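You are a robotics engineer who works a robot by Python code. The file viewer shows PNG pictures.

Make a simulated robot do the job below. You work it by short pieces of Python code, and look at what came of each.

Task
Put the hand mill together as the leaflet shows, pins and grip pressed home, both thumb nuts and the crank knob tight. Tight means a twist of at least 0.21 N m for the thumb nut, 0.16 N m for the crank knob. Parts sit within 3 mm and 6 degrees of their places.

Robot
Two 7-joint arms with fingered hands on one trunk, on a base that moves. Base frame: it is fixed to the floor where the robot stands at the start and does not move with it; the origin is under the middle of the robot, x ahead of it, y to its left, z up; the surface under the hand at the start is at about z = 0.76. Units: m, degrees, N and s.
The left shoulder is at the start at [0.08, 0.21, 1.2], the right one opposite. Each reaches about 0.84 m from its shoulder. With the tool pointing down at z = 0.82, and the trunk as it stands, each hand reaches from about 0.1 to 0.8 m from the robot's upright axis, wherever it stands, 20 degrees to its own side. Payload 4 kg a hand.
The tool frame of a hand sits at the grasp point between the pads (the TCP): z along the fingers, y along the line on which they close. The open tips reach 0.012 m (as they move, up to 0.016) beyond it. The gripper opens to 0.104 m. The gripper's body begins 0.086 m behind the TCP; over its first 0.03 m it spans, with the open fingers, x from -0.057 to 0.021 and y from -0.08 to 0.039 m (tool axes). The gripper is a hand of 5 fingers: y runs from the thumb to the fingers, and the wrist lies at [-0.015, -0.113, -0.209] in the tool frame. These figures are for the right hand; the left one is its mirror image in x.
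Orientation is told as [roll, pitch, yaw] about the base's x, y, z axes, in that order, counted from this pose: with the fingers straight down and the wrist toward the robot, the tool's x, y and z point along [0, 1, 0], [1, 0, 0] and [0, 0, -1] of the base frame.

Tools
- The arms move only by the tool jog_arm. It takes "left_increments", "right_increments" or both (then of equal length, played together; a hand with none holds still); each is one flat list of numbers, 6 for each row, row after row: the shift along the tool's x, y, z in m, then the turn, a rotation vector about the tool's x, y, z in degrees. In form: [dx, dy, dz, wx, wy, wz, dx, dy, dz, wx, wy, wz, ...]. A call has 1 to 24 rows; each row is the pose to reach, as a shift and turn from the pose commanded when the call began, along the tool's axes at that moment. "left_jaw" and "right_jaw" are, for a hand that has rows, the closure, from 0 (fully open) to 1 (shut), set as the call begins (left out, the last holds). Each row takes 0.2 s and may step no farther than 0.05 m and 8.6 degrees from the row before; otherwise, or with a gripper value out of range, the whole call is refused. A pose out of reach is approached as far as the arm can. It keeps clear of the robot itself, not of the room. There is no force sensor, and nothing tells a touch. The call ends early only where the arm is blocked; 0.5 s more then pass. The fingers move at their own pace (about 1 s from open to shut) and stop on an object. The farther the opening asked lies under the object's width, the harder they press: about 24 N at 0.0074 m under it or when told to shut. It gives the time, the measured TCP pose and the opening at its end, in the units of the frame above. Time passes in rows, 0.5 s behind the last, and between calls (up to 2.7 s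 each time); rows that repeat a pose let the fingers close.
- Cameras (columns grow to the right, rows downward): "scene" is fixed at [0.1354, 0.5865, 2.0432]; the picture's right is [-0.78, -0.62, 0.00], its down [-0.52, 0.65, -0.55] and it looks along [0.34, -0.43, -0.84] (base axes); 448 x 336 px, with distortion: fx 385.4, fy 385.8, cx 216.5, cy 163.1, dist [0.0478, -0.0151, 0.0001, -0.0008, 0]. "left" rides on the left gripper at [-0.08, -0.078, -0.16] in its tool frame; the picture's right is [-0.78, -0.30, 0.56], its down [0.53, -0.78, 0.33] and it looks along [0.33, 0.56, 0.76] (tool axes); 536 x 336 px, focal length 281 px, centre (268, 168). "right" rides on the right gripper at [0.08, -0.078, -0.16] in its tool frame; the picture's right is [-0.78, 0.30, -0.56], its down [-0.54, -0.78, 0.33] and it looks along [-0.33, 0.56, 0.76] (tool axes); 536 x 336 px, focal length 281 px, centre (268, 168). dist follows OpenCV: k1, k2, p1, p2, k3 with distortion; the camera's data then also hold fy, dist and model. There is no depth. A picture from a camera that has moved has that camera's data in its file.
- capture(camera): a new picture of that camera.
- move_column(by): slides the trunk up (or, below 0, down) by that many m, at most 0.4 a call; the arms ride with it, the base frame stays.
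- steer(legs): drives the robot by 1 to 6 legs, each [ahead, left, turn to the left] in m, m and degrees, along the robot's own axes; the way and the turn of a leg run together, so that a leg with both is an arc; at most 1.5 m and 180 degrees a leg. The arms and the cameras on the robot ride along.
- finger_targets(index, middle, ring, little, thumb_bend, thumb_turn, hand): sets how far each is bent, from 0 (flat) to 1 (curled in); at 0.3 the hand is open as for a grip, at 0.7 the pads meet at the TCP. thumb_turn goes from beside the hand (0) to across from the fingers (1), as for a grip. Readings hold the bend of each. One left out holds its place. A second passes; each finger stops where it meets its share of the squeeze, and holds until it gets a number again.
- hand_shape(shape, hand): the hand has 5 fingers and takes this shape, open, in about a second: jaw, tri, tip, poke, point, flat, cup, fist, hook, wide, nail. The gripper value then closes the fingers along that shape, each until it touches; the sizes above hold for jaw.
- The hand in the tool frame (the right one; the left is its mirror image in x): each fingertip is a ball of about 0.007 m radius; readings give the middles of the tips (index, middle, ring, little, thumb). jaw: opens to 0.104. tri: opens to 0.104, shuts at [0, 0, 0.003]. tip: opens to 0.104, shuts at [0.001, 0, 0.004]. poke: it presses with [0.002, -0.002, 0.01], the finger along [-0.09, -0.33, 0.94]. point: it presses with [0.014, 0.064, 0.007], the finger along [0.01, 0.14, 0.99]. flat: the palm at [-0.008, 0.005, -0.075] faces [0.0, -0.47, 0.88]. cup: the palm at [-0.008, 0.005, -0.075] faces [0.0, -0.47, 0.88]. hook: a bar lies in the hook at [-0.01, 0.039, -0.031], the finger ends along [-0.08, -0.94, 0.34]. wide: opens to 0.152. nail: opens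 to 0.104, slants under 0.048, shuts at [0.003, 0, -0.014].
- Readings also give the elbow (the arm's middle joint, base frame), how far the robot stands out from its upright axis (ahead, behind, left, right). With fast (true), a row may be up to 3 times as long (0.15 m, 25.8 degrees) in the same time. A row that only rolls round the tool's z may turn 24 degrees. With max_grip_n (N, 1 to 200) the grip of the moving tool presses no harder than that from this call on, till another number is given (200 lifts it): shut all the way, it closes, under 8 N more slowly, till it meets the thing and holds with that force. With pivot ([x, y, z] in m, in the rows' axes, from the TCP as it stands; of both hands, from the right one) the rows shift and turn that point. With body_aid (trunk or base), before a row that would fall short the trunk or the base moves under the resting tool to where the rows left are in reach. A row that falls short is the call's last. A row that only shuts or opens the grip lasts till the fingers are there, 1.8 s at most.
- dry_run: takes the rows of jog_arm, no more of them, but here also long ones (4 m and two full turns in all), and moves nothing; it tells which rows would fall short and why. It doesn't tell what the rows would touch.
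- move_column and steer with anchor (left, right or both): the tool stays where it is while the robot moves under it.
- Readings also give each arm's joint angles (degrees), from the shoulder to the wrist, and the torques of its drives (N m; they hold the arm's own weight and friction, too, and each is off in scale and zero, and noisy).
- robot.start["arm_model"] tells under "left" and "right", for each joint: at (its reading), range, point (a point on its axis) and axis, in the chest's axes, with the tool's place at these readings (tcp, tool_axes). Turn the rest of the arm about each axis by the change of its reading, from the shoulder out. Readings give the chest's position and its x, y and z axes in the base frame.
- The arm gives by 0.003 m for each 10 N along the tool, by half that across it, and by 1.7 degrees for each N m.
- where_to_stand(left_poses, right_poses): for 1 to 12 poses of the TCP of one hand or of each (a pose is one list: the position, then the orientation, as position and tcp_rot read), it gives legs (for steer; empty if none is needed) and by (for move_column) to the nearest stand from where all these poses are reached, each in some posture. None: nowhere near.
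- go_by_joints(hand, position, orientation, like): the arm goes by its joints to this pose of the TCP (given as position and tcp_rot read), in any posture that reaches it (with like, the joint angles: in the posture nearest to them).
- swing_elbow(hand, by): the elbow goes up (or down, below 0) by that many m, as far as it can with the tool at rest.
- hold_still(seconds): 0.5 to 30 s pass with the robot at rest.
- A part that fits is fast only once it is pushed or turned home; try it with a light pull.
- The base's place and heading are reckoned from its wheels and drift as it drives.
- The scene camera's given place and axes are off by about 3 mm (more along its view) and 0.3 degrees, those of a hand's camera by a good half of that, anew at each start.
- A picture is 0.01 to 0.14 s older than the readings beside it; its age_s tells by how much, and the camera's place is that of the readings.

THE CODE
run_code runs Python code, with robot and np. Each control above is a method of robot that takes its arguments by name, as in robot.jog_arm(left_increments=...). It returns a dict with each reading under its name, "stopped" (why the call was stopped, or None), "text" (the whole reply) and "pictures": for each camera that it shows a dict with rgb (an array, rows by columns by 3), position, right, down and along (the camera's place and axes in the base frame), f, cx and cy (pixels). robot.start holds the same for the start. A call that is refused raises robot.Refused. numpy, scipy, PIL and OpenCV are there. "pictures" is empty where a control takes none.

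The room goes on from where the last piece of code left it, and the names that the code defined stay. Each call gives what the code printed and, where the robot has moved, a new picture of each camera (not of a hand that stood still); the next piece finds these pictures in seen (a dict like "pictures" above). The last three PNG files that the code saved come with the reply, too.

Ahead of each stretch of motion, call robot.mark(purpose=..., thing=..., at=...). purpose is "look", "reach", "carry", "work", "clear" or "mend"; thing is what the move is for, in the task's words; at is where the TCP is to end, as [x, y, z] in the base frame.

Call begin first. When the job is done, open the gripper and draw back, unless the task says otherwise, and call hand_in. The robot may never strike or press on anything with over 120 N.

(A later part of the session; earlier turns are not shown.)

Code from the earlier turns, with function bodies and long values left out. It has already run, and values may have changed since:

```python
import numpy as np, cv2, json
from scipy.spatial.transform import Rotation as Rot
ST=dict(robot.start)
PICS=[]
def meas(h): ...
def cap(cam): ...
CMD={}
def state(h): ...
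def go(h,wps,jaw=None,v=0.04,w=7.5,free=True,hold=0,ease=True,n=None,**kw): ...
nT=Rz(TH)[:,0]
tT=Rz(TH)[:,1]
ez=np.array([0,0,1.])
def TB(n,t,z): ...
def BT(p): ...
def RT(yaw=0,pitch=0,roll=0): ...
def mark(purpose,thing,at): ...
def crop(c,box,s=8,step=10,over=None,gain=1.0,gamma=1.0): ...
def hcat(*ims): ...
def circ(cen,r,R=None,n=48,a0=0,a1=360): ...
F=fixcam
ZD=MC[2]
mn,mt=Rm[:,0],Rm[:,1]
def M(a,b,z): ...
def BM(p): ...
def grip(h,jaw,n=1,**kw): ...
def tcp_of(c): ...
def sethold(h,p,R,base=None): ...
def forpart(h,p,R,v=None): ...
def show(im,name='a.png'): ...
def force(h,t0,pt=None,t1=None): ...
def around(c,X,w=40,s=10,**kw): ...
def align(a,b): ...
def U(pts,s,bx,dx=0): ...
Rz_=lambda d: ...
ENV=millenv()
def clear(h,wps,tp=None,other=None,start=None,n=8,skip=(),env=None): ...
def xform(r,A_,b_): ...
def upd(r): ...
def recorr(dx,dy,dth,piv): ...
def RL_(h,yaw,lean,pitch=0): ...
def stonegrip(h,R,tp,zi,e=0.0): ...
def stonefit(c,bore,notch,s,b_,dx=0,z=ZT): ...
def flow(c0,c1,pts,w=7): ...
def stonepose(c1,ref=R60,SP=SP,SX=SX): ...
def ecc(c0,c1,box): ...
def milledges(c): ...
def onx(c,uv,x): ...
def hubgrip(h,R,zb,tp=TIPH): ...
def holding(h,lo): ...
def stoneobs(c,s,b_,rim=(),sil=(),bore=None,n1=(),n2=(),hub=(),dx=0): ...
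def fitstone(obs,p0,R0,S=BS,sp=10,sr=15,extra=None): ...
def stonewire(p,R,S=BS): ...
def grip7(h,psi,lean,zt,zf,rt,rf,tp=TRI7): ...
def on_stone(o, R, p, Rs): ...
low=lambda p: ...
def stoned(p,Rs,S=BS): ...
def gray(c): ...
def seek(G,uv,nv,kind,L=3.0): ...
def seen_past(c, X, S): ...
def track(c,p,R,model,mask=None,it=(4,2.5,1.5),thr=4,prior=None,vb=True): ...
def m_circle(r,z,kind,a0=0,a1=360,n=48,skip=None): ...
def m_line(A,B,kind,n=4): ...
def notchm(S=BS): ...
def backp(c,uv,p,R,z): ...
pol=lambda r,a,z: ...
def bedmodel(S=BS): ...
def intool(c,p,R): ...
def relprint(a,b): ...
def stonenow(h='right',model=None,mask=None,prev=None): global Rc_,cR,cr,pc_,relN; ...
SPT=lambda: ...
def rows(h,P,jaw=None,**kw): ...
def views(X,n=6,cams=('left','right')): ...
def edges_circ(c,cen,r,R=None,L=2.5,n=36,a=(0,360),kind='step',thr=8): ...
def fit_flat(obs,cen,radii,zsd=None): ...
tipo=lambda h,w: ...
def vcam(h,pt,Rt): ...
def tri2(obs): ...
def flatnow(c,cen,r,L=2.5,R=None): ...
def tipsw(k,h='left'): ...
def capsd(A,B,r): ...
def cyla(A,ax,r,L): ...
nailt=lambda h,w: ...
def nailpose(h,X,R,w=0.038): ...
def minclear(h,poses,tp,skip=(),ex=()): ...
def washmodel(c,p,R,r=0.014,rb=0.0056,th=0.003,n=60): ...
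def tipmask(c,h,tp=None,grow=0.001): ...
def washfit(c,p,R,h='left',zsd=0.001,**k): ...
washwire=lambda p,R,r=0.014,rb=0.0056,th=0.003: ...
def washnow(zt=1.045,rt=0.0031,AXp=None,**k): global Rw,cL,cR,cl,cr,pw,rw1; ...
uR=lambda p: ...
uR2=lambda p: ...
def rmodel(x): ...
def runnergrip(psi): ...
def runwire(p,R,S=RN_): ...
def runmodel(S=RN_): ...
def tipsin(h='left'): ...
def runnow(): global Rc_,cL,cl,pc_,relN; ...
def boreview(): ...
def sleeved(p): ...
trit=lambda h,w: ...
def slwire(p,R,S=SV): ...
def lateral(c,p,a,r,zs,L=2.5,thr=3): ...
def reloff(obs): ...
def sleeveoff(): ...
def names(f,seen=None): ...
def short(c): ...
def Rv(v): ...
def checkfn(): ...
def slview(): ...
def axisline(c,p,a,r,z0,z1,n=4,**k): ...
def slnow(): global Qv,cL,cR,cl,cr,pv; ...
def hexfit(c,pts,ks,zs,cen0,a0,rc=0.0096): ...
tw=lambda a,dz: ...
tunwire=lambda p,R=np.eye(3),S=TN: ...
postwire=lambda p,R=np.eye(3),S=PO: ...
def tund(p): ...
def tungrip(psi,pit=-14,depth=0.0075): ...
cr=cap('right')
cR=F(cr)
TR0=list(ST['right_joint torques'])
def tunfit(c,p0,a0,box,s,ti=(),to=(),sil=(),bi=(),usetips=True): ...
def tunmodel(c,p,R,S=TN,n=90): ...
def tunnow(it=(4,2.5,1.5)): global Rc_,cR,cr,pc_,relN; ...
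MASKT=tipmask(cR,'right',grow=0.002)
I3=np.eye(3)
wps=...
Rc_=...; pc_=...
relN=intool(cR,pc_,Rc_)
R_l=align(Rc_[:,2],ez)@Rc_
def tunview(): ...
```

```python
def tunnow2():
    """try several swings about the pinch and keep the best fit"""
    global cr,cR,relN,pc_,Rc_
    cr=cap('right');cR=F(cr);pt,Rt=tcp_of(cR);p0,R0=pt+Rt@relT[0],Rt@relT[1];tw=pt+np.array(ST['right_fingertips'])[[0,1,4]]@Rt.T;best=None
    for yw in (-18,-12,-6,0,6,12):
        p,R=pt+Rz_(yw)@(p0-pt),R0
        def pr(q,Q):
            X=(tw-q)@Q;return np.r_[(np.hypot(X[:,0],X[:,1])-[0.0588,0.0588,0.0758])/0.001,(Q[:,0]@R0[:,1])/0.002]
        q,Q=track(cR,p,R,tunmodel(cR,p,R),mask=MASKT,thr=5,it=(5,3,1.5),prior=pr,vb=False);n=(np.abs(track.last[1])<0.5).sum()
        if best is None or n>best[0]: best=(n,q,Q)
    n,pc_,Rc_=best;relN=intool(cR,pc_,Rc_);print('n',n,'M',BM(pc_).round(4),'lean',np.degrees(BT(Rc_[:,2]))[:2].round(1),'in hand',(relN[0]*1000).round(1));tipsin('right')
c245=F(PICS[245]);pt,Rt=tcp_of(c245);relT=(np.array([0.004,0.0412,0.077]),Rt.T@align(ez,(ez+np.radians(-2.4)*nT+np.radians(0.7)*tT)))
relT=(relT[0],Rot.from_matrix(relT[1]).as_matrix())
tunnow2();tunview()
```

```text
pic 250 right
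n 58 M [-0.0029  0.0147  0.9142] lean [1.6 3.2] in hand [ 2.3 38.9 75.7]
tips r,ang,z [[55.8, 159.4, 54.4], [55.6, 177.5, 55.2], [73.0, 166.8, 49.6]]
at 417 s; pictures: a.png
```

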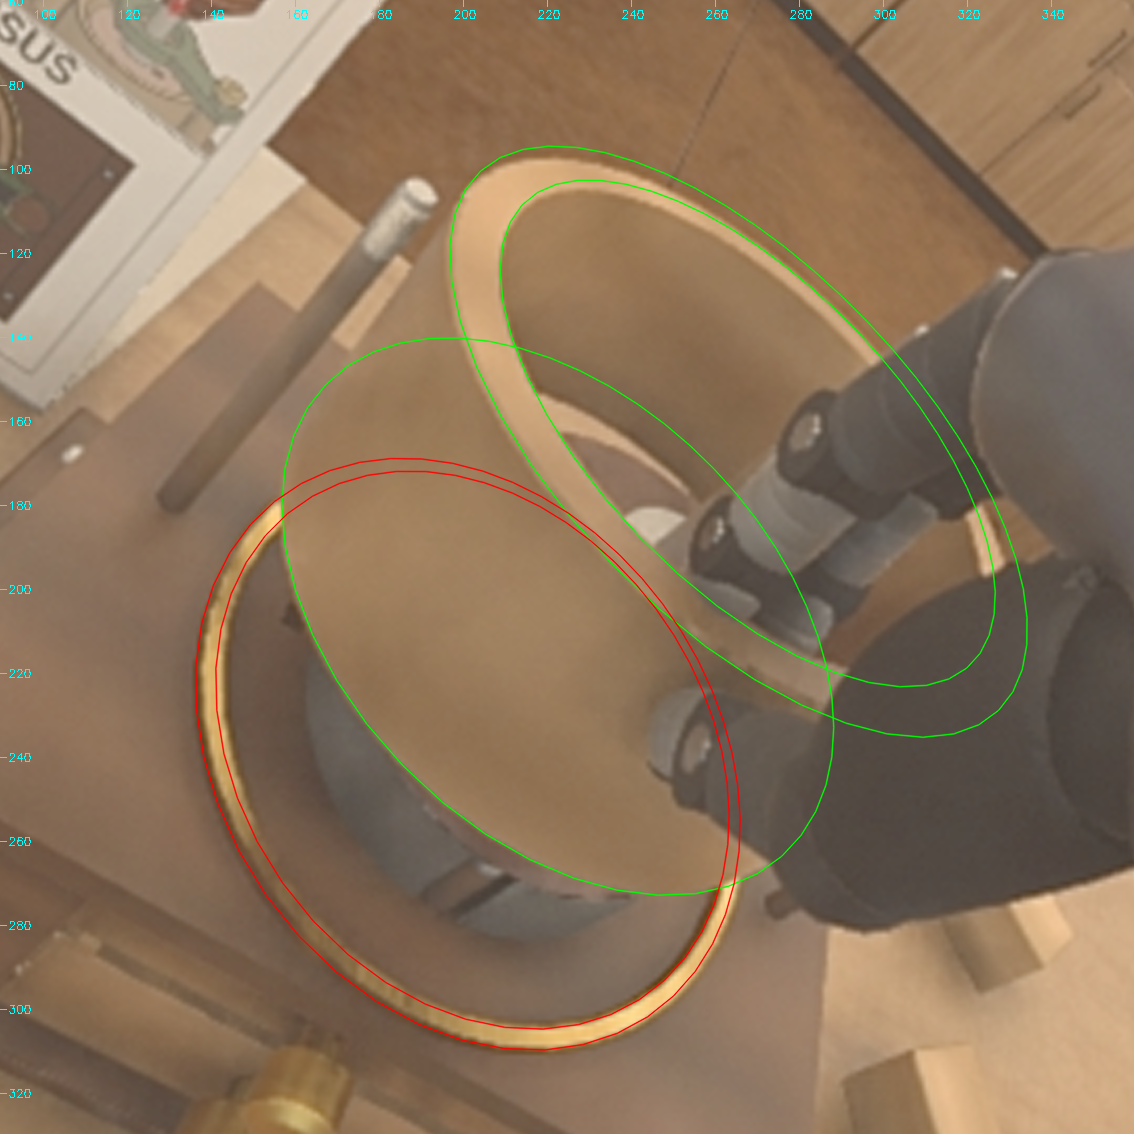

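```python
checkfn()
import inspect
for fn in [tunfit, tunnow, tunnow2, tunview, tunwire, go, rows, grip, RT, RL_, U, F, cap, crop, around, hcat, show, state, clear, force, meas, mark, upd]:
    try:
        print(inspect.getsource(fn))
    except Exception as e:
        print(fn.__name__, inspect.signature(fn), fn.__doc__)
```

```text
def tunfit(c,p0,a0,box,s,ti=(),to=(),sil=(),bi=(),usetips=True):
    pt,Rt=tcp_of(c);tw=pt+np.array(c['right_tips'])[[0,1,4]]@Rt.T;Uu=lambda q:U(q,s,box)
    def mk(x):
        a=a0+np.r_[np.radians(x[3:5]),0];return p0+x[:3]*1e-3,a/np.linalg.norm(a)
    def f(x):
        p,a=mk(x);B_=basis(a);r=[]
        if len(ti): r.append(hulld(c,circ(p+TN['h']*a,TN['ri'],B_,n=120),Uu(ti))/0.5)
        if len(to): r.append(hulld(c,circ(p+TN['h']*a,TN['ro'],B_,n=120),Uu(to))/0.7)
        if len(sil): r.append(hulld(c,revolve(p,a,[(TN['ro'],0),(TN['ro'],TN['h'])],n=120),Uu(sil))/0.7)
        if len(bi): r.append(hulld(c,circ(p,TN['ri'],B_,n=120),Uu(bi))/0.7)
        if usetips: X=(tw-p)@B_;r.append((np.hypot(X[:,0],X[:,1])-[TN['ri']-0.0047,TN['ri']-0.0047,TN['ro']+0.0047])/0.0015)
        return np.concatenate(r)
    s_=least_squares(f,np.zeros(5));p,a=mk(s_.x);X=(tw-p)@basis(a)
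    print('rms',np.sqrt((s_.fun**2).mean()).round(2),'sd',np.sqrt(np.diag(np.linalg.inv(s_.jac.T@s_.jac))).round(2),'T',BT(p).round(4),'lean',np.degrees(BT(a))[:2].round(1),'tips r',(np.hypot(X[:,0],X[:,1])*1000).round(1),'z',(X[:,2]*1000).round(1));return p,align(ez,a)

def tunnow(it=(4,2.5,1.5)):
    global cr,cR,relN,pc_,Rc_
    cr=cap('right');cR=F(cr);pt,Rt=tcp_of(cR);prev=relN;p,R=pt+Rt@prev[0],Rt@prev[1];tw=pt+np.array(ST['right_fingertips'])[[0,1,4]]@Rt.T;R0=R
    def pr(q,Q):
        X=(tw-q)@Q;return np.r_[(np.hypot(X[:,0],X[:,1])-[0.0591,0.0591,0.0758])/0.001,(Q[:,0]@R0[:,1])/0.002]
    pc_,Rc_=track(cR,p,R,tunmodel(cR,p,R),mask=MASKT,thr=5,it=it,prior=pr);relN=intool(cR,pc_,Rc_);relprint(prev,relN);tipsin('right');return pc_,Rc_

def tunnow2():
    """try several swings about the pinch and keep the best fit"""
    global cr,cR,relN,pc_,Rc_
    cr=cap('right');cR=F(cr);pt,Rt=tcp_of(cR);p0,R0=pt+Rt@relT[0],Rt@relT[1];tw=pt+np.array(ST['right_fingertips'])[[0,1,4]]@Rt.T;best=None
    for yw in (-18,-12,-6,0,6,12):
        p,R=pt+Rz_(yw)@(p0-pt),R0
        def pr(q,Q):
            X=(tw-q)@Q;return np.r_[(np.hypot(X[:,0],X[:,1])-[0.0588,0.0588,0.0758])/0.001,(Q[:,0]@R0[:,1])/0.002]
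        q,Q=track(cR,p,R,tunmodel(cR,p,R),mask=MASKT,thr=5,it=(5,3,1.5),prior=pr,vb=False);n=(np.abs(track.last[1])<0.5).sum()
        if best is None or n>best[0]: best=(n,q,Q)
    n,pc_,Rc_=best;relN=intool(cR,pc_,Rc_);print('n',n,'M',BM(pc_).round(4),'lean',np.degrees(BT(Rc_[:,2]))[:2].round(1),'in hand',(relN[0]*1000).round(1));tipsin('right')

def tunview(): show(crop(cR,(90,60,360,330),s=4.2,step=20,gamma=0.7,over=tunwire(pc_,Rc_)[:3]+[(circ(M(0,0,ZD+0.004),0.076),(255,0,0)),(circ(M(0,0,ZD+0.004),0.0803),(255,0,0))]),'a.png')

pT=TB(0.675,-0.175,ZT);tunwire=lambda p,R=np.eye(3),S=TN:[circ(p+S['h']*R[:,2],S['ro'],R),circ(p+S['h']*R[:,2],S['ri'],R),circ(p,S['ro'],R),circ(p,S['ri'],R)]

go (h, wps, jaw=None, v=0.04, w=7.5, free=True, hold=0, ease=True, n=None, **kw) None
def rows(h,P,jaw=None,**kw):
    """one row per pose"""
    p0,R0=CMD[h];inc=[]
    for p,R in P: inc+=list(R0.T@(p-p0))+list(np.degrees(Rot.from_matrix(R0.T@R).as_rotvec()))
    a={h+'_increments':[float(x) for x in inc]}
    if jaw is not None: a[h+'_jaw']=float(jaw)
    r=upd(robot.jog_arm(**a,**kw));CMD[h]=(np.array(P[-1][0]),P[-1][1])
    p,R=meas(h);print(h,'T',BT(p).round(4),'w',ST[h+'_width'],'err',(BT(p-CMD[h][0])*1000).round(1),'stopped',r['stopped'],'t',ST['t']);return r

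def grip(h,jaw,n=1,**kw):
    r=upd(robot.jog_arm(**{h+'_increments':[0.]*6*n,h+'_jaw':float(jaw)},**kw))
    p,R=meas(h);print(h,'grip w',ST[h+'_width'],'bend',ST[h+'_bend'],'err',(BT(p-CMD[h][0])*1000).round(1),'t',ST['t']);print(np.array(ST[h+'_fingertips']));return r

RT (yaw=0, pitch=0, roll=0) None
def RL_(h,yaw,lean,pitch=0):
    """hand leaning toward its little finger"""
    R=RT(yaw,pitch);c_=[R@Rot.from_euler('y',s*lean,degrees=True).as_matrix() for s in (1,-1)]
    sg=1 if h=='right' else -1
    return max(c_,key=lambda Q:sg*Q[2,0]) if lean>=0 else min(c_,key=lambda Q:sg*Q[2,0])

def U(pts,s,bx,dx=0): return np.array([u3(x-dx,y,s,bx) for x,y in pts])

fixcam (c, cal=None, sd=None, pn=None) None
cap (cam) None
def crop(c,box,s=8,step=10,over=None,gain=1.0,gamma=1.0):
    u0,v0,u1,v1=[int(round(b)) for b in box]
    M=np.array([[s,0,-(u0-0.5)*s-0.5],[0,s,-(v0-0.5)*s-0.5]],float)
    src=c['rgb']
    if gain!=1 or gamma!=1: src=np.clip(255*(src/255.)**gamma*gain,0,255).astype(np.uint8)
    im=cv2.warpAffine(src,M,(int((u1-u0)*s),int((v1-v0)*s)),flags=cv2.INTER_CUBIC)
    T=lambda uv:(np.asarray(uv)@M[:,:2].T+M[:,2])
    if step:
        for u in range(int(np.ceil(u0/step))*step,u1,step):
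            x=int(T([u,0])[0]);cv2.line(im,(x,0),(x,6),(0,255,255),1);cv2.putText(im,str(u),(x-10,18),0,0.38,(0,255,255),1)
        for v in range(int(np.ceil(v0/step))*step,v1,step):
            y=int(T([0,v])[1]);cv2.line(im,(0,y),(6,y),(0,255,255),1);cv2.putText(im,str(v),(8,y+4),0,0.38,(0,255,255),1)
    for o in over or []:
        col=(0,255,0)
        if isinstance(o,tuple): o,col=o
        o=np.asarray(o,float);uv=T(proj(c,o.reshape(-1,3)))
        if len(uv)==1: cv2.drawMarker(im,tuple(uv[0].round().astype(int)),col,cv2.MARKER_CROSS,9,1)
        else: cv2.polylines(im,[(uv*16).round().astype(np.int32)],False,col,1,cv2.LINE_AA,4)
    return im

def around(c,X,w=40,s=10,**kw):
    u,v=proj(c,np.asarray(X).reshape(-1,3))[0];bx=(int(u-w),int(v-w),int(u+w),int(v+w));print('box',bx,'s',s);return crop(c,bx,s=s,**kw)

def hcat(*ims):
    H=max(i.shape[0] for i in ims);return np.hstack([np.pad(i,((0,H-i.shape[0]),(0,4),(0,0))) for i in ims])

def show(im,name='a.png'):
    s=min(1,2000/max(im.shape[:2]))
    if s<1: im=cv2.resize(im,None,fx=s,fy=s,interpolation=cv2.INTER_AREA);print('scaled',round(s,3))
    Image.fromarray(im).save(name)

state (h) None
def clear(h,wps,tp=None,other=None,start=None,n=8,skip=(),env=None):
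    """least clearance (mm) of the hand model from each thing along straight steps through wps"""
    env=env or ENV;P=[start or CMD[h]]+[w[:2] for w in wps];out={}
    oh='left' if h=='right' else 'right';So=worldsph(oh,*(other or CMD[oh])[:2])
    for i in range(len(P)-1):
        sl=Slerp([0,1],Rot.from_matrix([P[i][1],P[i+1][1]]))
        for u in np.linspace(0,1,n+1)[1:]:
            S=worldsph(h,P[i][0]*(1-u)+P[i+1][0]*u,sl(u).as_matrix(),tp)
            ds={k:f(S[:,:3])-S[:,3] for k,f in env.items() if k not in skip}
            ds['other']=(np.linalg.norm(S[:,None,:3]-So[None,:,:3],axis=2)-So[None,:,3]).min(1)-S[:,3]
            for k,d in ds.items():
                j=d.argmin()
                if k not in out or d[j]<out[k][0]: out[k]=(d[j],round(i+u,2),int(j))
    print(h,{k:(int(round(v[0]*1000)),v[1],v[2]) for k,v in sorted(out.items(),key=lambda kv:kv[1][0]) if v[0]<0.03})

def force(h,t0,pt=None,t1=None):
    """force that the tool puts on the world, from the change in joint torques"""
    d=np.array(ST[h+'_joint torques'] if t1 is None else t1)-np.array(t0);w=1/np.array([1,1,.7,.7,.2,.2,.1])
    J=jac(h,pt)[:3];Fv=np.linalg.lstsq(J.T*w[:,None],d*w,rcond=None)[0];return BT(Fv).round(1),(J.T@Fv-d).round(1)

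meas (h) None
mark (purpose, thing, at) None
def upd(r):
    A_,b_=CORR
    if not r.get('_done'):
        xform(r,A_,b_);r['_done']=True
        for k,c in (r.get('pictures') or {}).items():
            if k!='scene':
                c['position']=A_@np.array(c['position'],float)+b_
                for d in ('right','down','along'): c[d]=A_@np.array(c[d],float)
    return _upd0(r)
at 417 s; pictures: none, as the robot has not moved
```

```python
cr=cap('right');cR=F(cr);cl=cap('left');cL=F(cl);cs=cap('scene');cS=F(cs)
state('right');state('left')
tunview()
show(hcat(cv2.resize(cR['rgb'],None,fx=1.8,fy=1.8,interpolation=cv2.INTER_CUBIC),cv2.resize(cL['rgb'],None,fx=1.8,fy=1.8,interpolation=cv2.INTER_CUBIC)),'b.png')
show(around(cS,M(0,0,0.9),w=60,s=9,over=tunwire(pc_,Rc_)[:3]),'c.png')
print(CMD)
```

```text
pic 251 right
pic 252 left
pic 253 scene
right t 416.9 pos [0.6162 0.0378 0.971 ] rpy [-3.5, -20.6, np.float64(-14.6)] w 0.0041 q [15.4, 70.2, -92.6, 102.9, 12.6, -86.8, 81.9] bend [0.7, 0.68, 1.0, 1.0, 0.67, 1.0]
left t 416.9 pos [0.737  0.3318 0.857 ] rpy [0.2, -0.1, np.float64(-25.4)] w 0.0453 q [-10.4, 31.1, 48.0, 89.8, 2.1, -83.3, -43.6] bend [0.52, 0.52, 0.95, 0.96, 0.52, 1.0]
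box (141, 92, 261, 212) s 9
{'left': (array([0.7367, 0.3313, 0.8585]), array([[ 0.4305,  0.9026,  0.0002],
       [ 0.9026, -0.4305,  0.    ],
       [ 0.0001,  0.0001, -1.    ]])), 'right': (array([0.6154, 0.0377, 0.975 ]), array([[ 0.2703,  0.9046,  0.3297],
       [ 0.9616, -0.2365, -0.1392],
       [-0.0479,  0.3546, -0.9338]]))}
at 417 s; pictures: a.png, b.png, c.png
```

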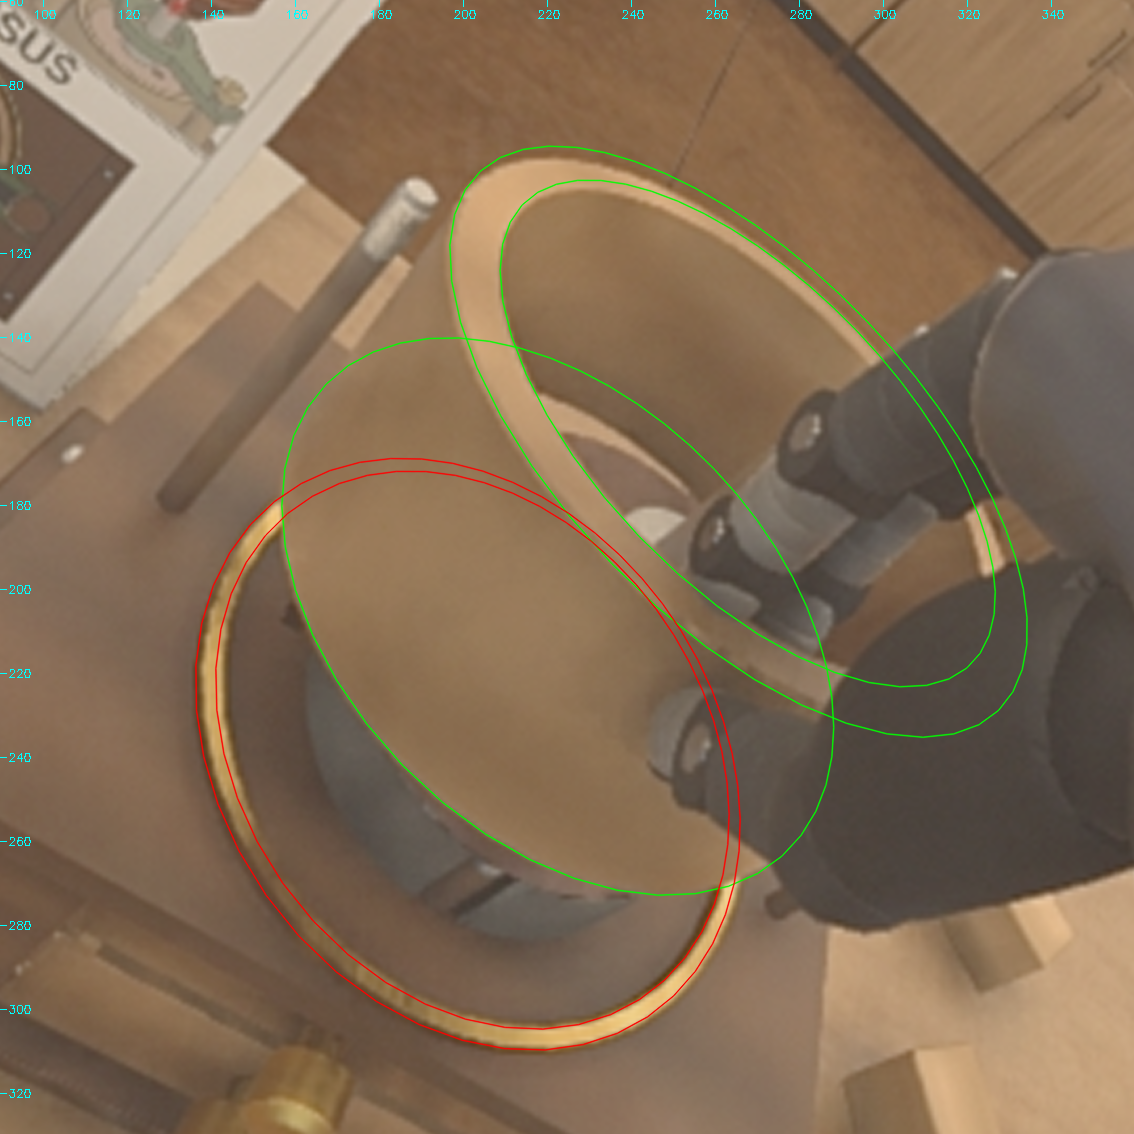

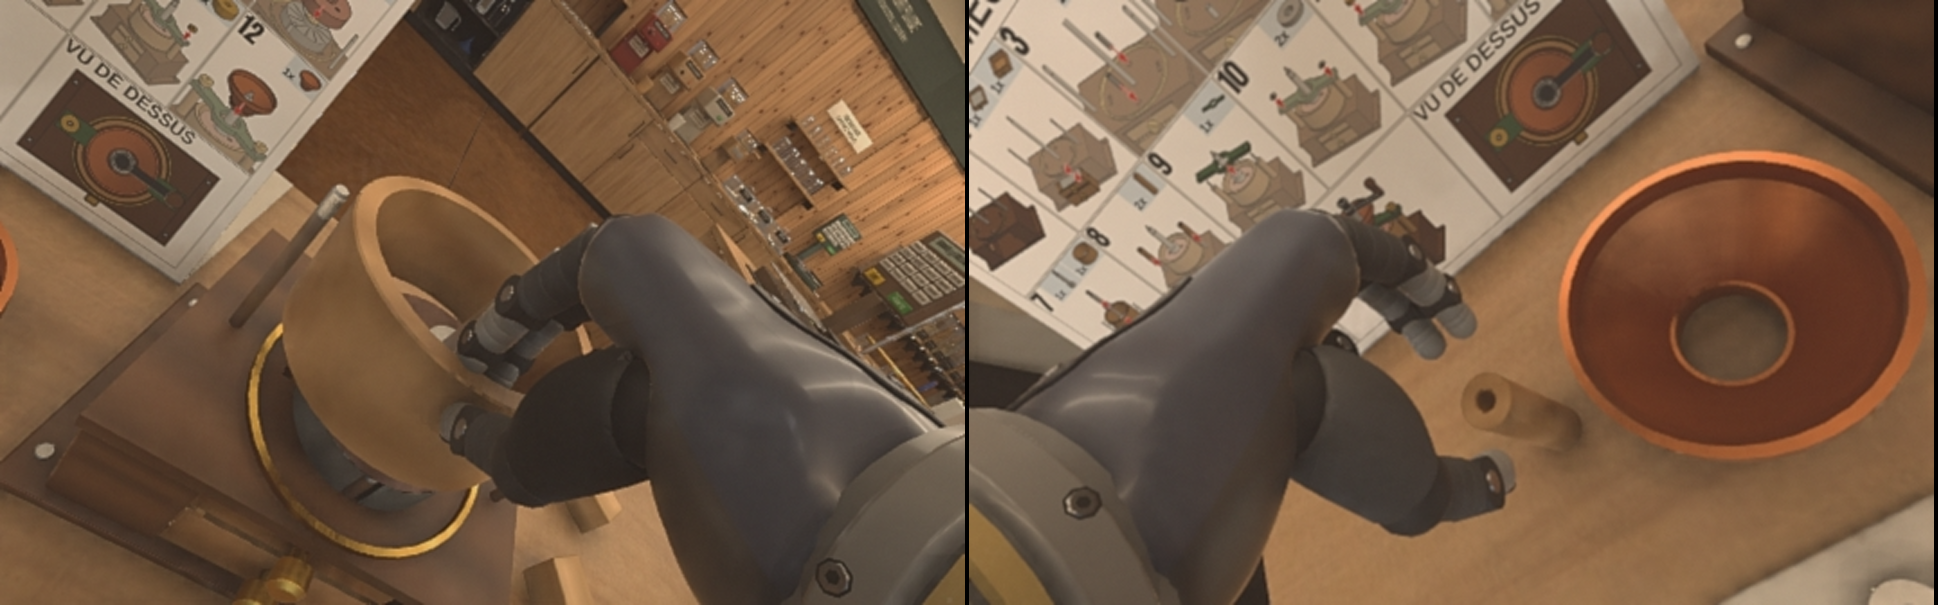

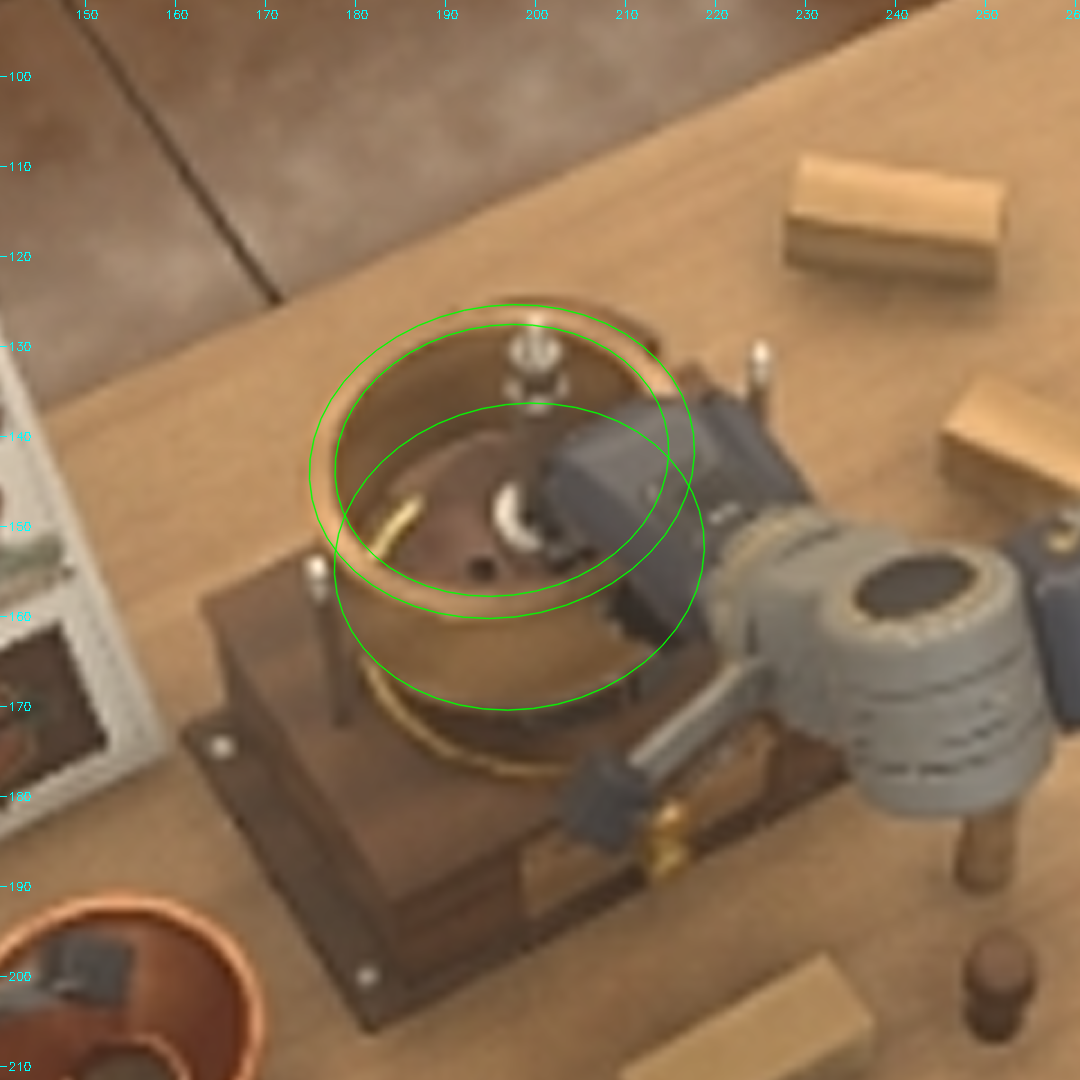

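```python
bx=(140,80,340,290);show(crop(cR,bx,s=6,step=20,gamma=0.7),'a.png')
```

```text
at 417 s; pictures: a.png
```

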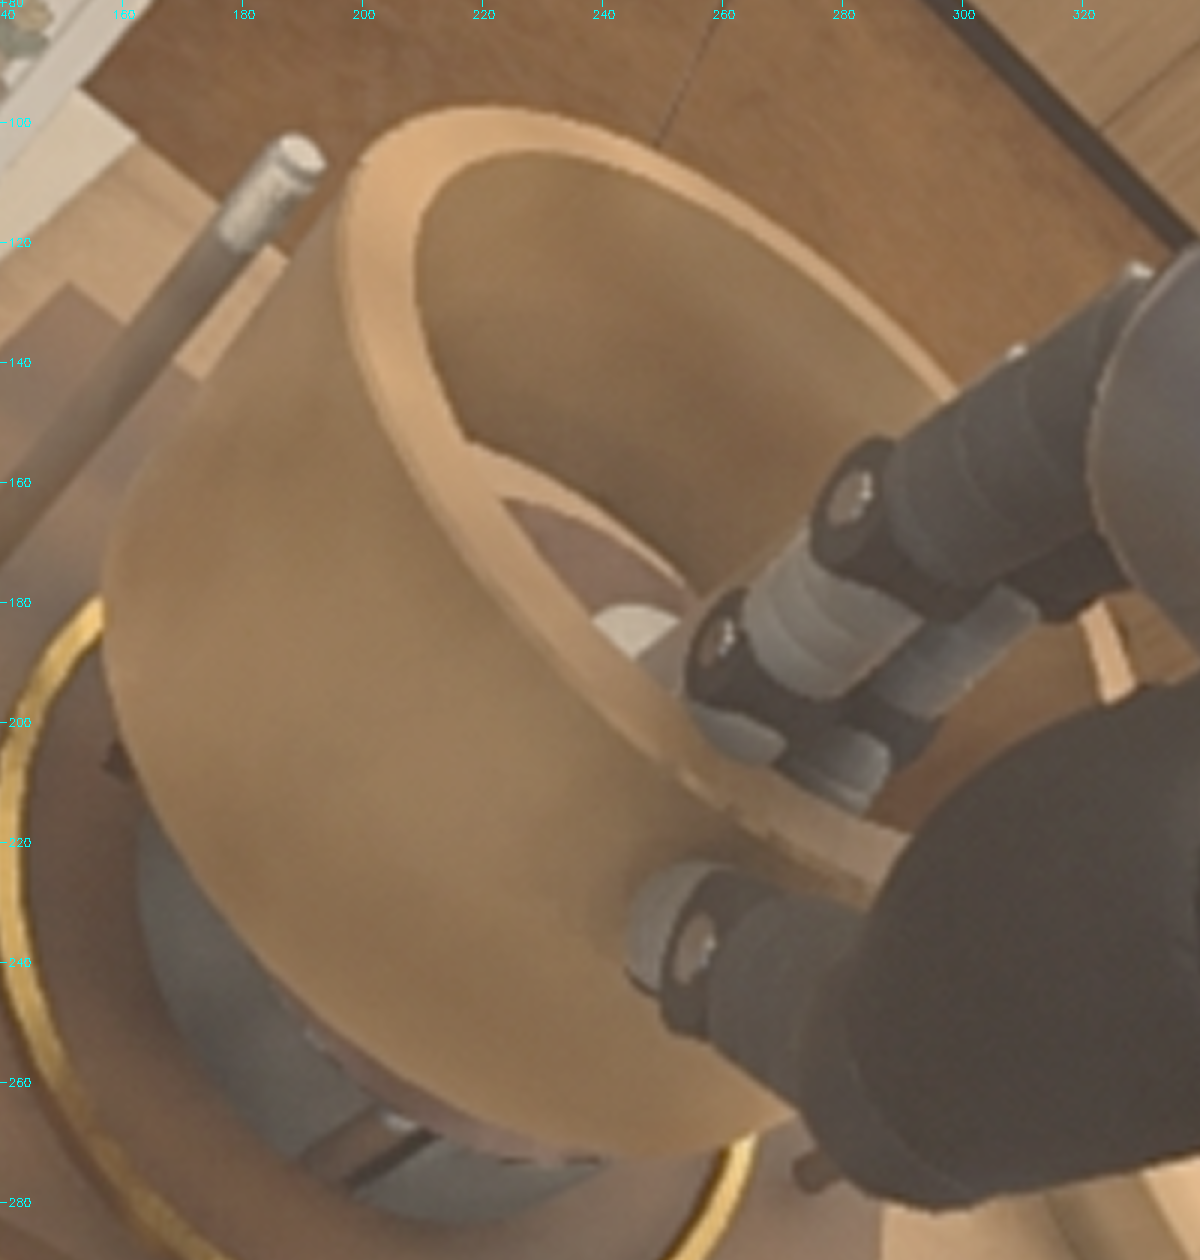

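```python
ti=[(415,260),(428,205),(470,165),(540,149),(620,163),(700,200),(800,272),(880,342),(935,400),(430,350),(462,432),(500,500),(590,623),(636,672),(1083,620),(1103,685),(900,830)]
sil=[(330,205),(285,270),(205,385),(135,490),(106,570),(106,660),(135,780),(200,890),(290,992),(400,1078),(520,1136),(620,1158),(700,1152),(780,1122)]
bi=[(480,442),(540,468),(600,506),(650,548),(690,592)]
pc_,Rc_=tunfit(cR,pc_,Rc_[:,2],bx,6,ti=ti,sil=sil,bi=bi,usetips=False)
print(BM(pc_))
pc2,Rc2=tunfit(cR,pc_,Rc_[:,2],bx,6,ti=ti,sil=sil,bi=bi,usetips=True);print(BM(pc2))
show(crop(cR,bx,s=6,step=20,gamma=0.7,over=tunwire(pc_,Rc_)+[(circ(M(0,0,0.909),0.0545),(255,0,0))]),'a.png')
show(around(cS,M(0,0,0.9),w=45,s=12,over=tunwire(pc_,Rc_)[:4]),'c.png')
print([k for k in ENV]);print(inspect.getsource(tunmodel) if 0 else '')
```

```text
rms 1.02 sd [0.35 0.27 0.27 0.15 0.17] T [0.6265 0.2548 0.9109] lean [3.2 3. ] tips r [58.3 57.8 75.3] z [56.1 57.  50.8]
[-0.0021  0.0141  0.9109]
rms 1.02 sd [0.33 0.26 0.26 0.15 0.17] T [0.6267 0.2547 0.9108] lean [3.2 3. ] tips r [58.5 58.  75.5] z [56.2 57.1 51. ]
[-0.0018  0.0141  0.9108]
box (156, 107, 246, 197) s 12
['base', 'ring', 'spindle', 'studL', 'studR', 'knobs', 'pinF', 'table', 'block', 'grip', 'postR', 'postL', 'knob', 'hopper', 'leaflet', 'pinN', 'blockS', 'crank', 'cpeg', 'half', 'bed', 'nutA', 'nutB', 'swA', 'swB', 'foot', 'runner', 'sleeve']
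at 417 s; pictures: a.png, c.png
```

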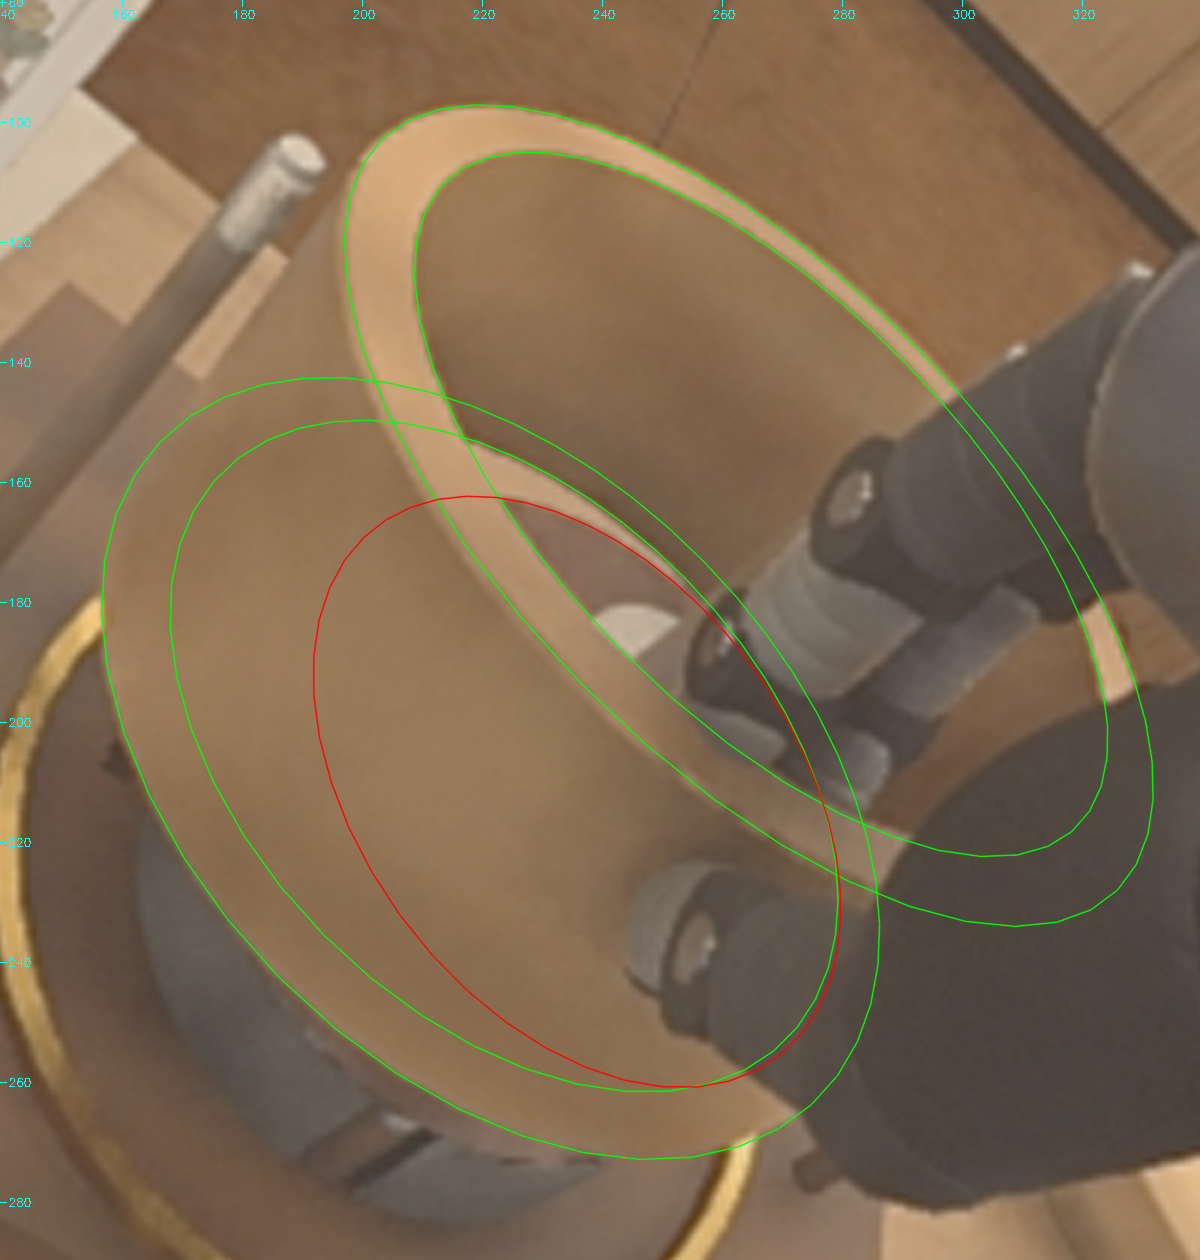

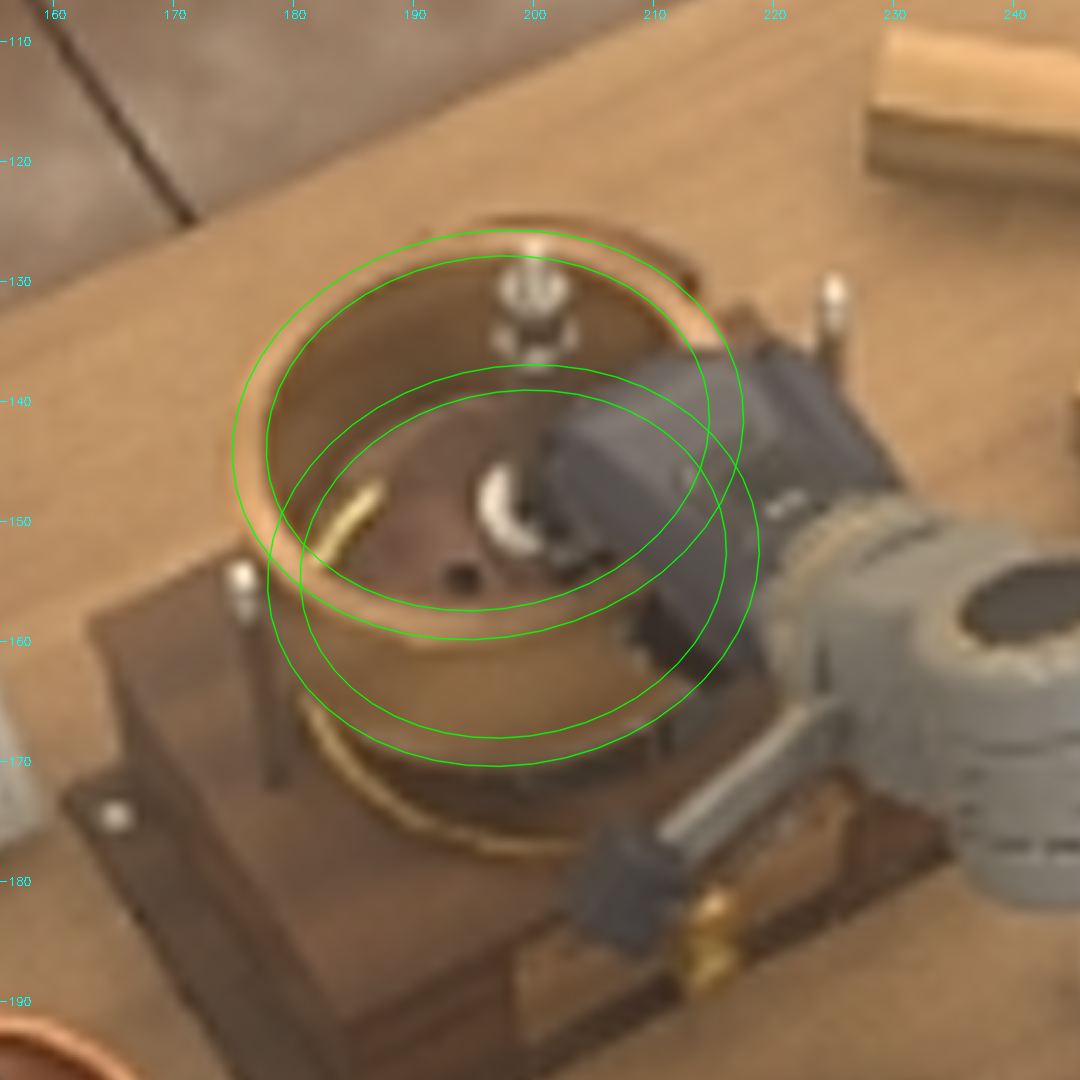

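```python
def movepart(h,p,R,p2,a2):
    """CMD pose that takes a held part from (p,R) to p2 with axis a2"""
    a2=np.asarray(a2)/np.linalg.norm(a2);Q=align(R[:,2],a2);pc,Rc=CMD[h];return p2+Q@(pc-p),Q@Rc
leanv=lambda a,b: ez+np.tan(np.radians(a))*mn+np.tan(np.radians(b))*mt
relN=intool(cR,pc_,Rc_)
w1=movepart('right',pc_,Rc_,M(0,0,0.913),leanv(2,0));w2=movepart('right',pc_,Rc_,M(0,0,0.888),leanv(2,0))
print(BT(w1[0]),BT(w2[0]))
clear('right',[w1,w2],tp=np.array(ST['right_fingertips']))
T0=ST['right_joint torques']
mark('carry','tun',w2[0])
r=go('right',[w1+(0.008,),w2+(0.008,)],hold=1)
print(force('right',T0))
tunnow();tunview();print(BM(pc_),np.degrees(BT(Rc_[:,2])))
```

```text
[0.5642 0.2336 0.9755] [0.5642 0.2336 0.9505]
right {'sleeve': (28, np.float64(0.25), 23)}
right T [0.5641 0.2325 0.9473] w 0.0051 err mm [-0.1 -1.1 -3.2] deg [-0.3  0.1  0.1] t 419.0
(array([ 1.9, -0.2, -1.2]), array([ 0.2,  1.3, -0.1, -0. ,  0.1,  0. ,  0. ]))
pic 254 right
n 57 med 0.33 sd [0.25 0.18 0.19 0.13 0.12 0.11] | T [0.6223 0.2397 0.8936] lean [4.1 1.5] heading 20.7
   in hand: shift [ 0.6 -4.6 -7.7] turn [ 2.3 -1.3 -0.6]
tips r,ang,z [[53.1, 163.8, 49.7], [55.6, 177.7, 50.0], [70.3, 167.2, 41.8]]
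[-0.0064 -0.0009  0.8936] [ 4.1375  1.4741 57.1272]
at 419 s; pictures: scene, right, a.png
```

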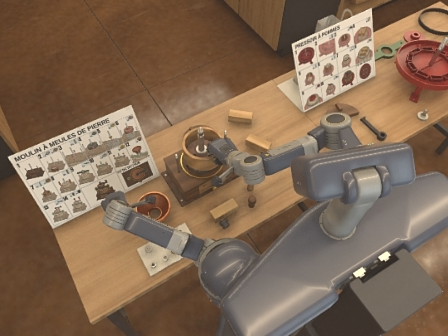

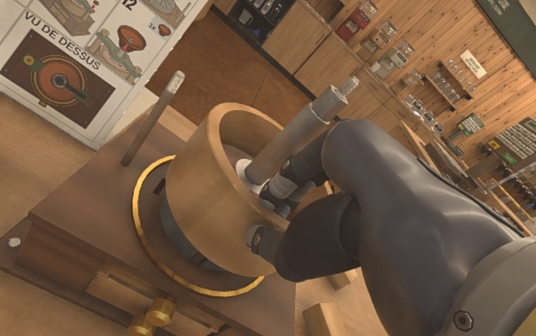

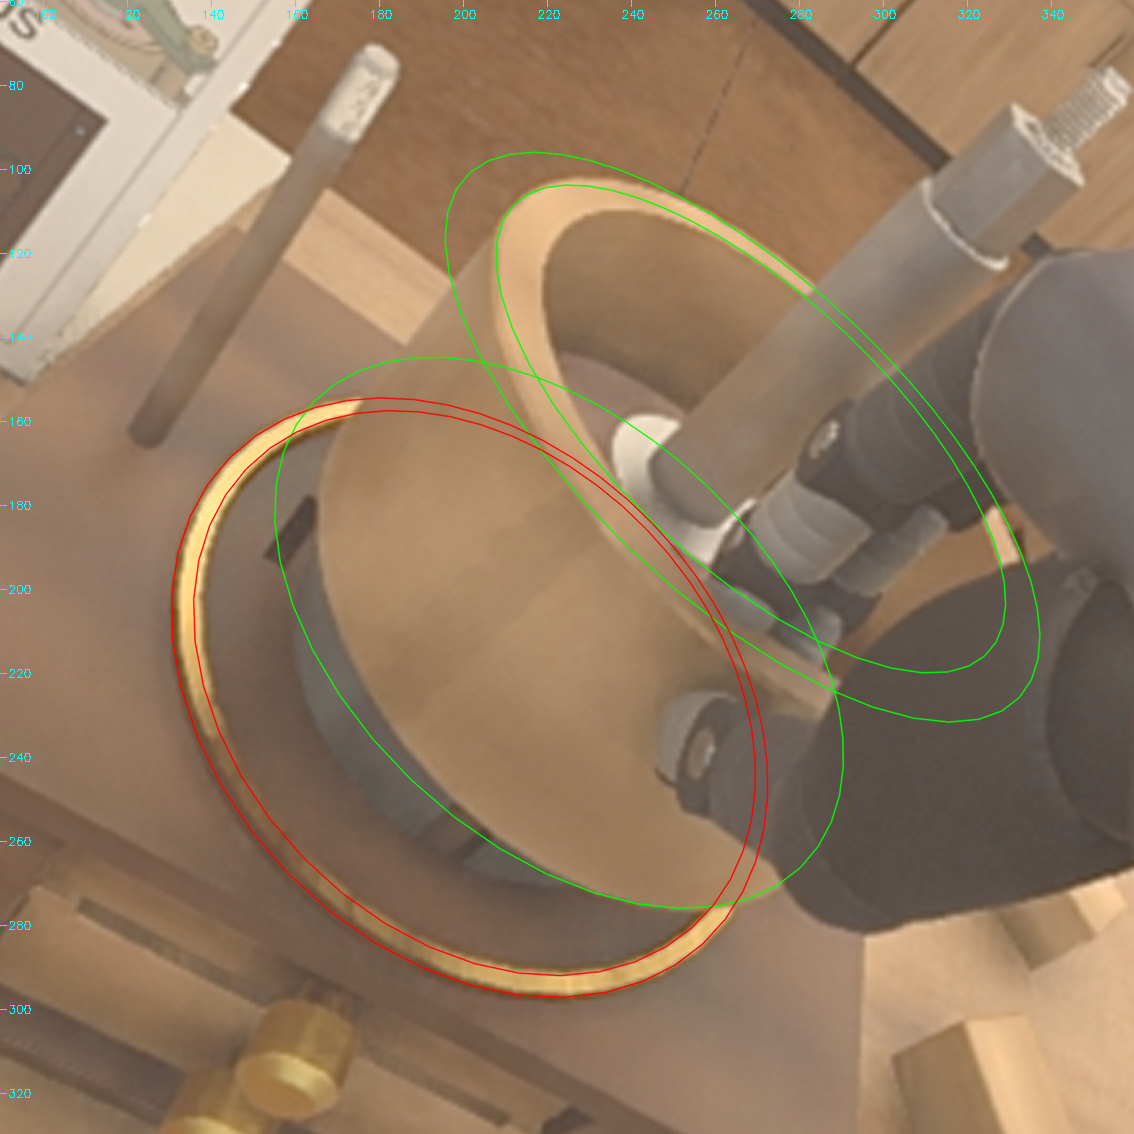

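```python
bx=(140,80,340,290);show(crop(cR,bx,s=6,step=20,gamma=0.7),'a.png')
cs=cap('scene');cS=F(cs);show(around(cS,M(0,0,0.9),w=45,s=12),'c.png')
```

```text
pic 255 scene
box (156, 107, 246, 197) s 12
at 419 s; pictures: a.png, c.png
```

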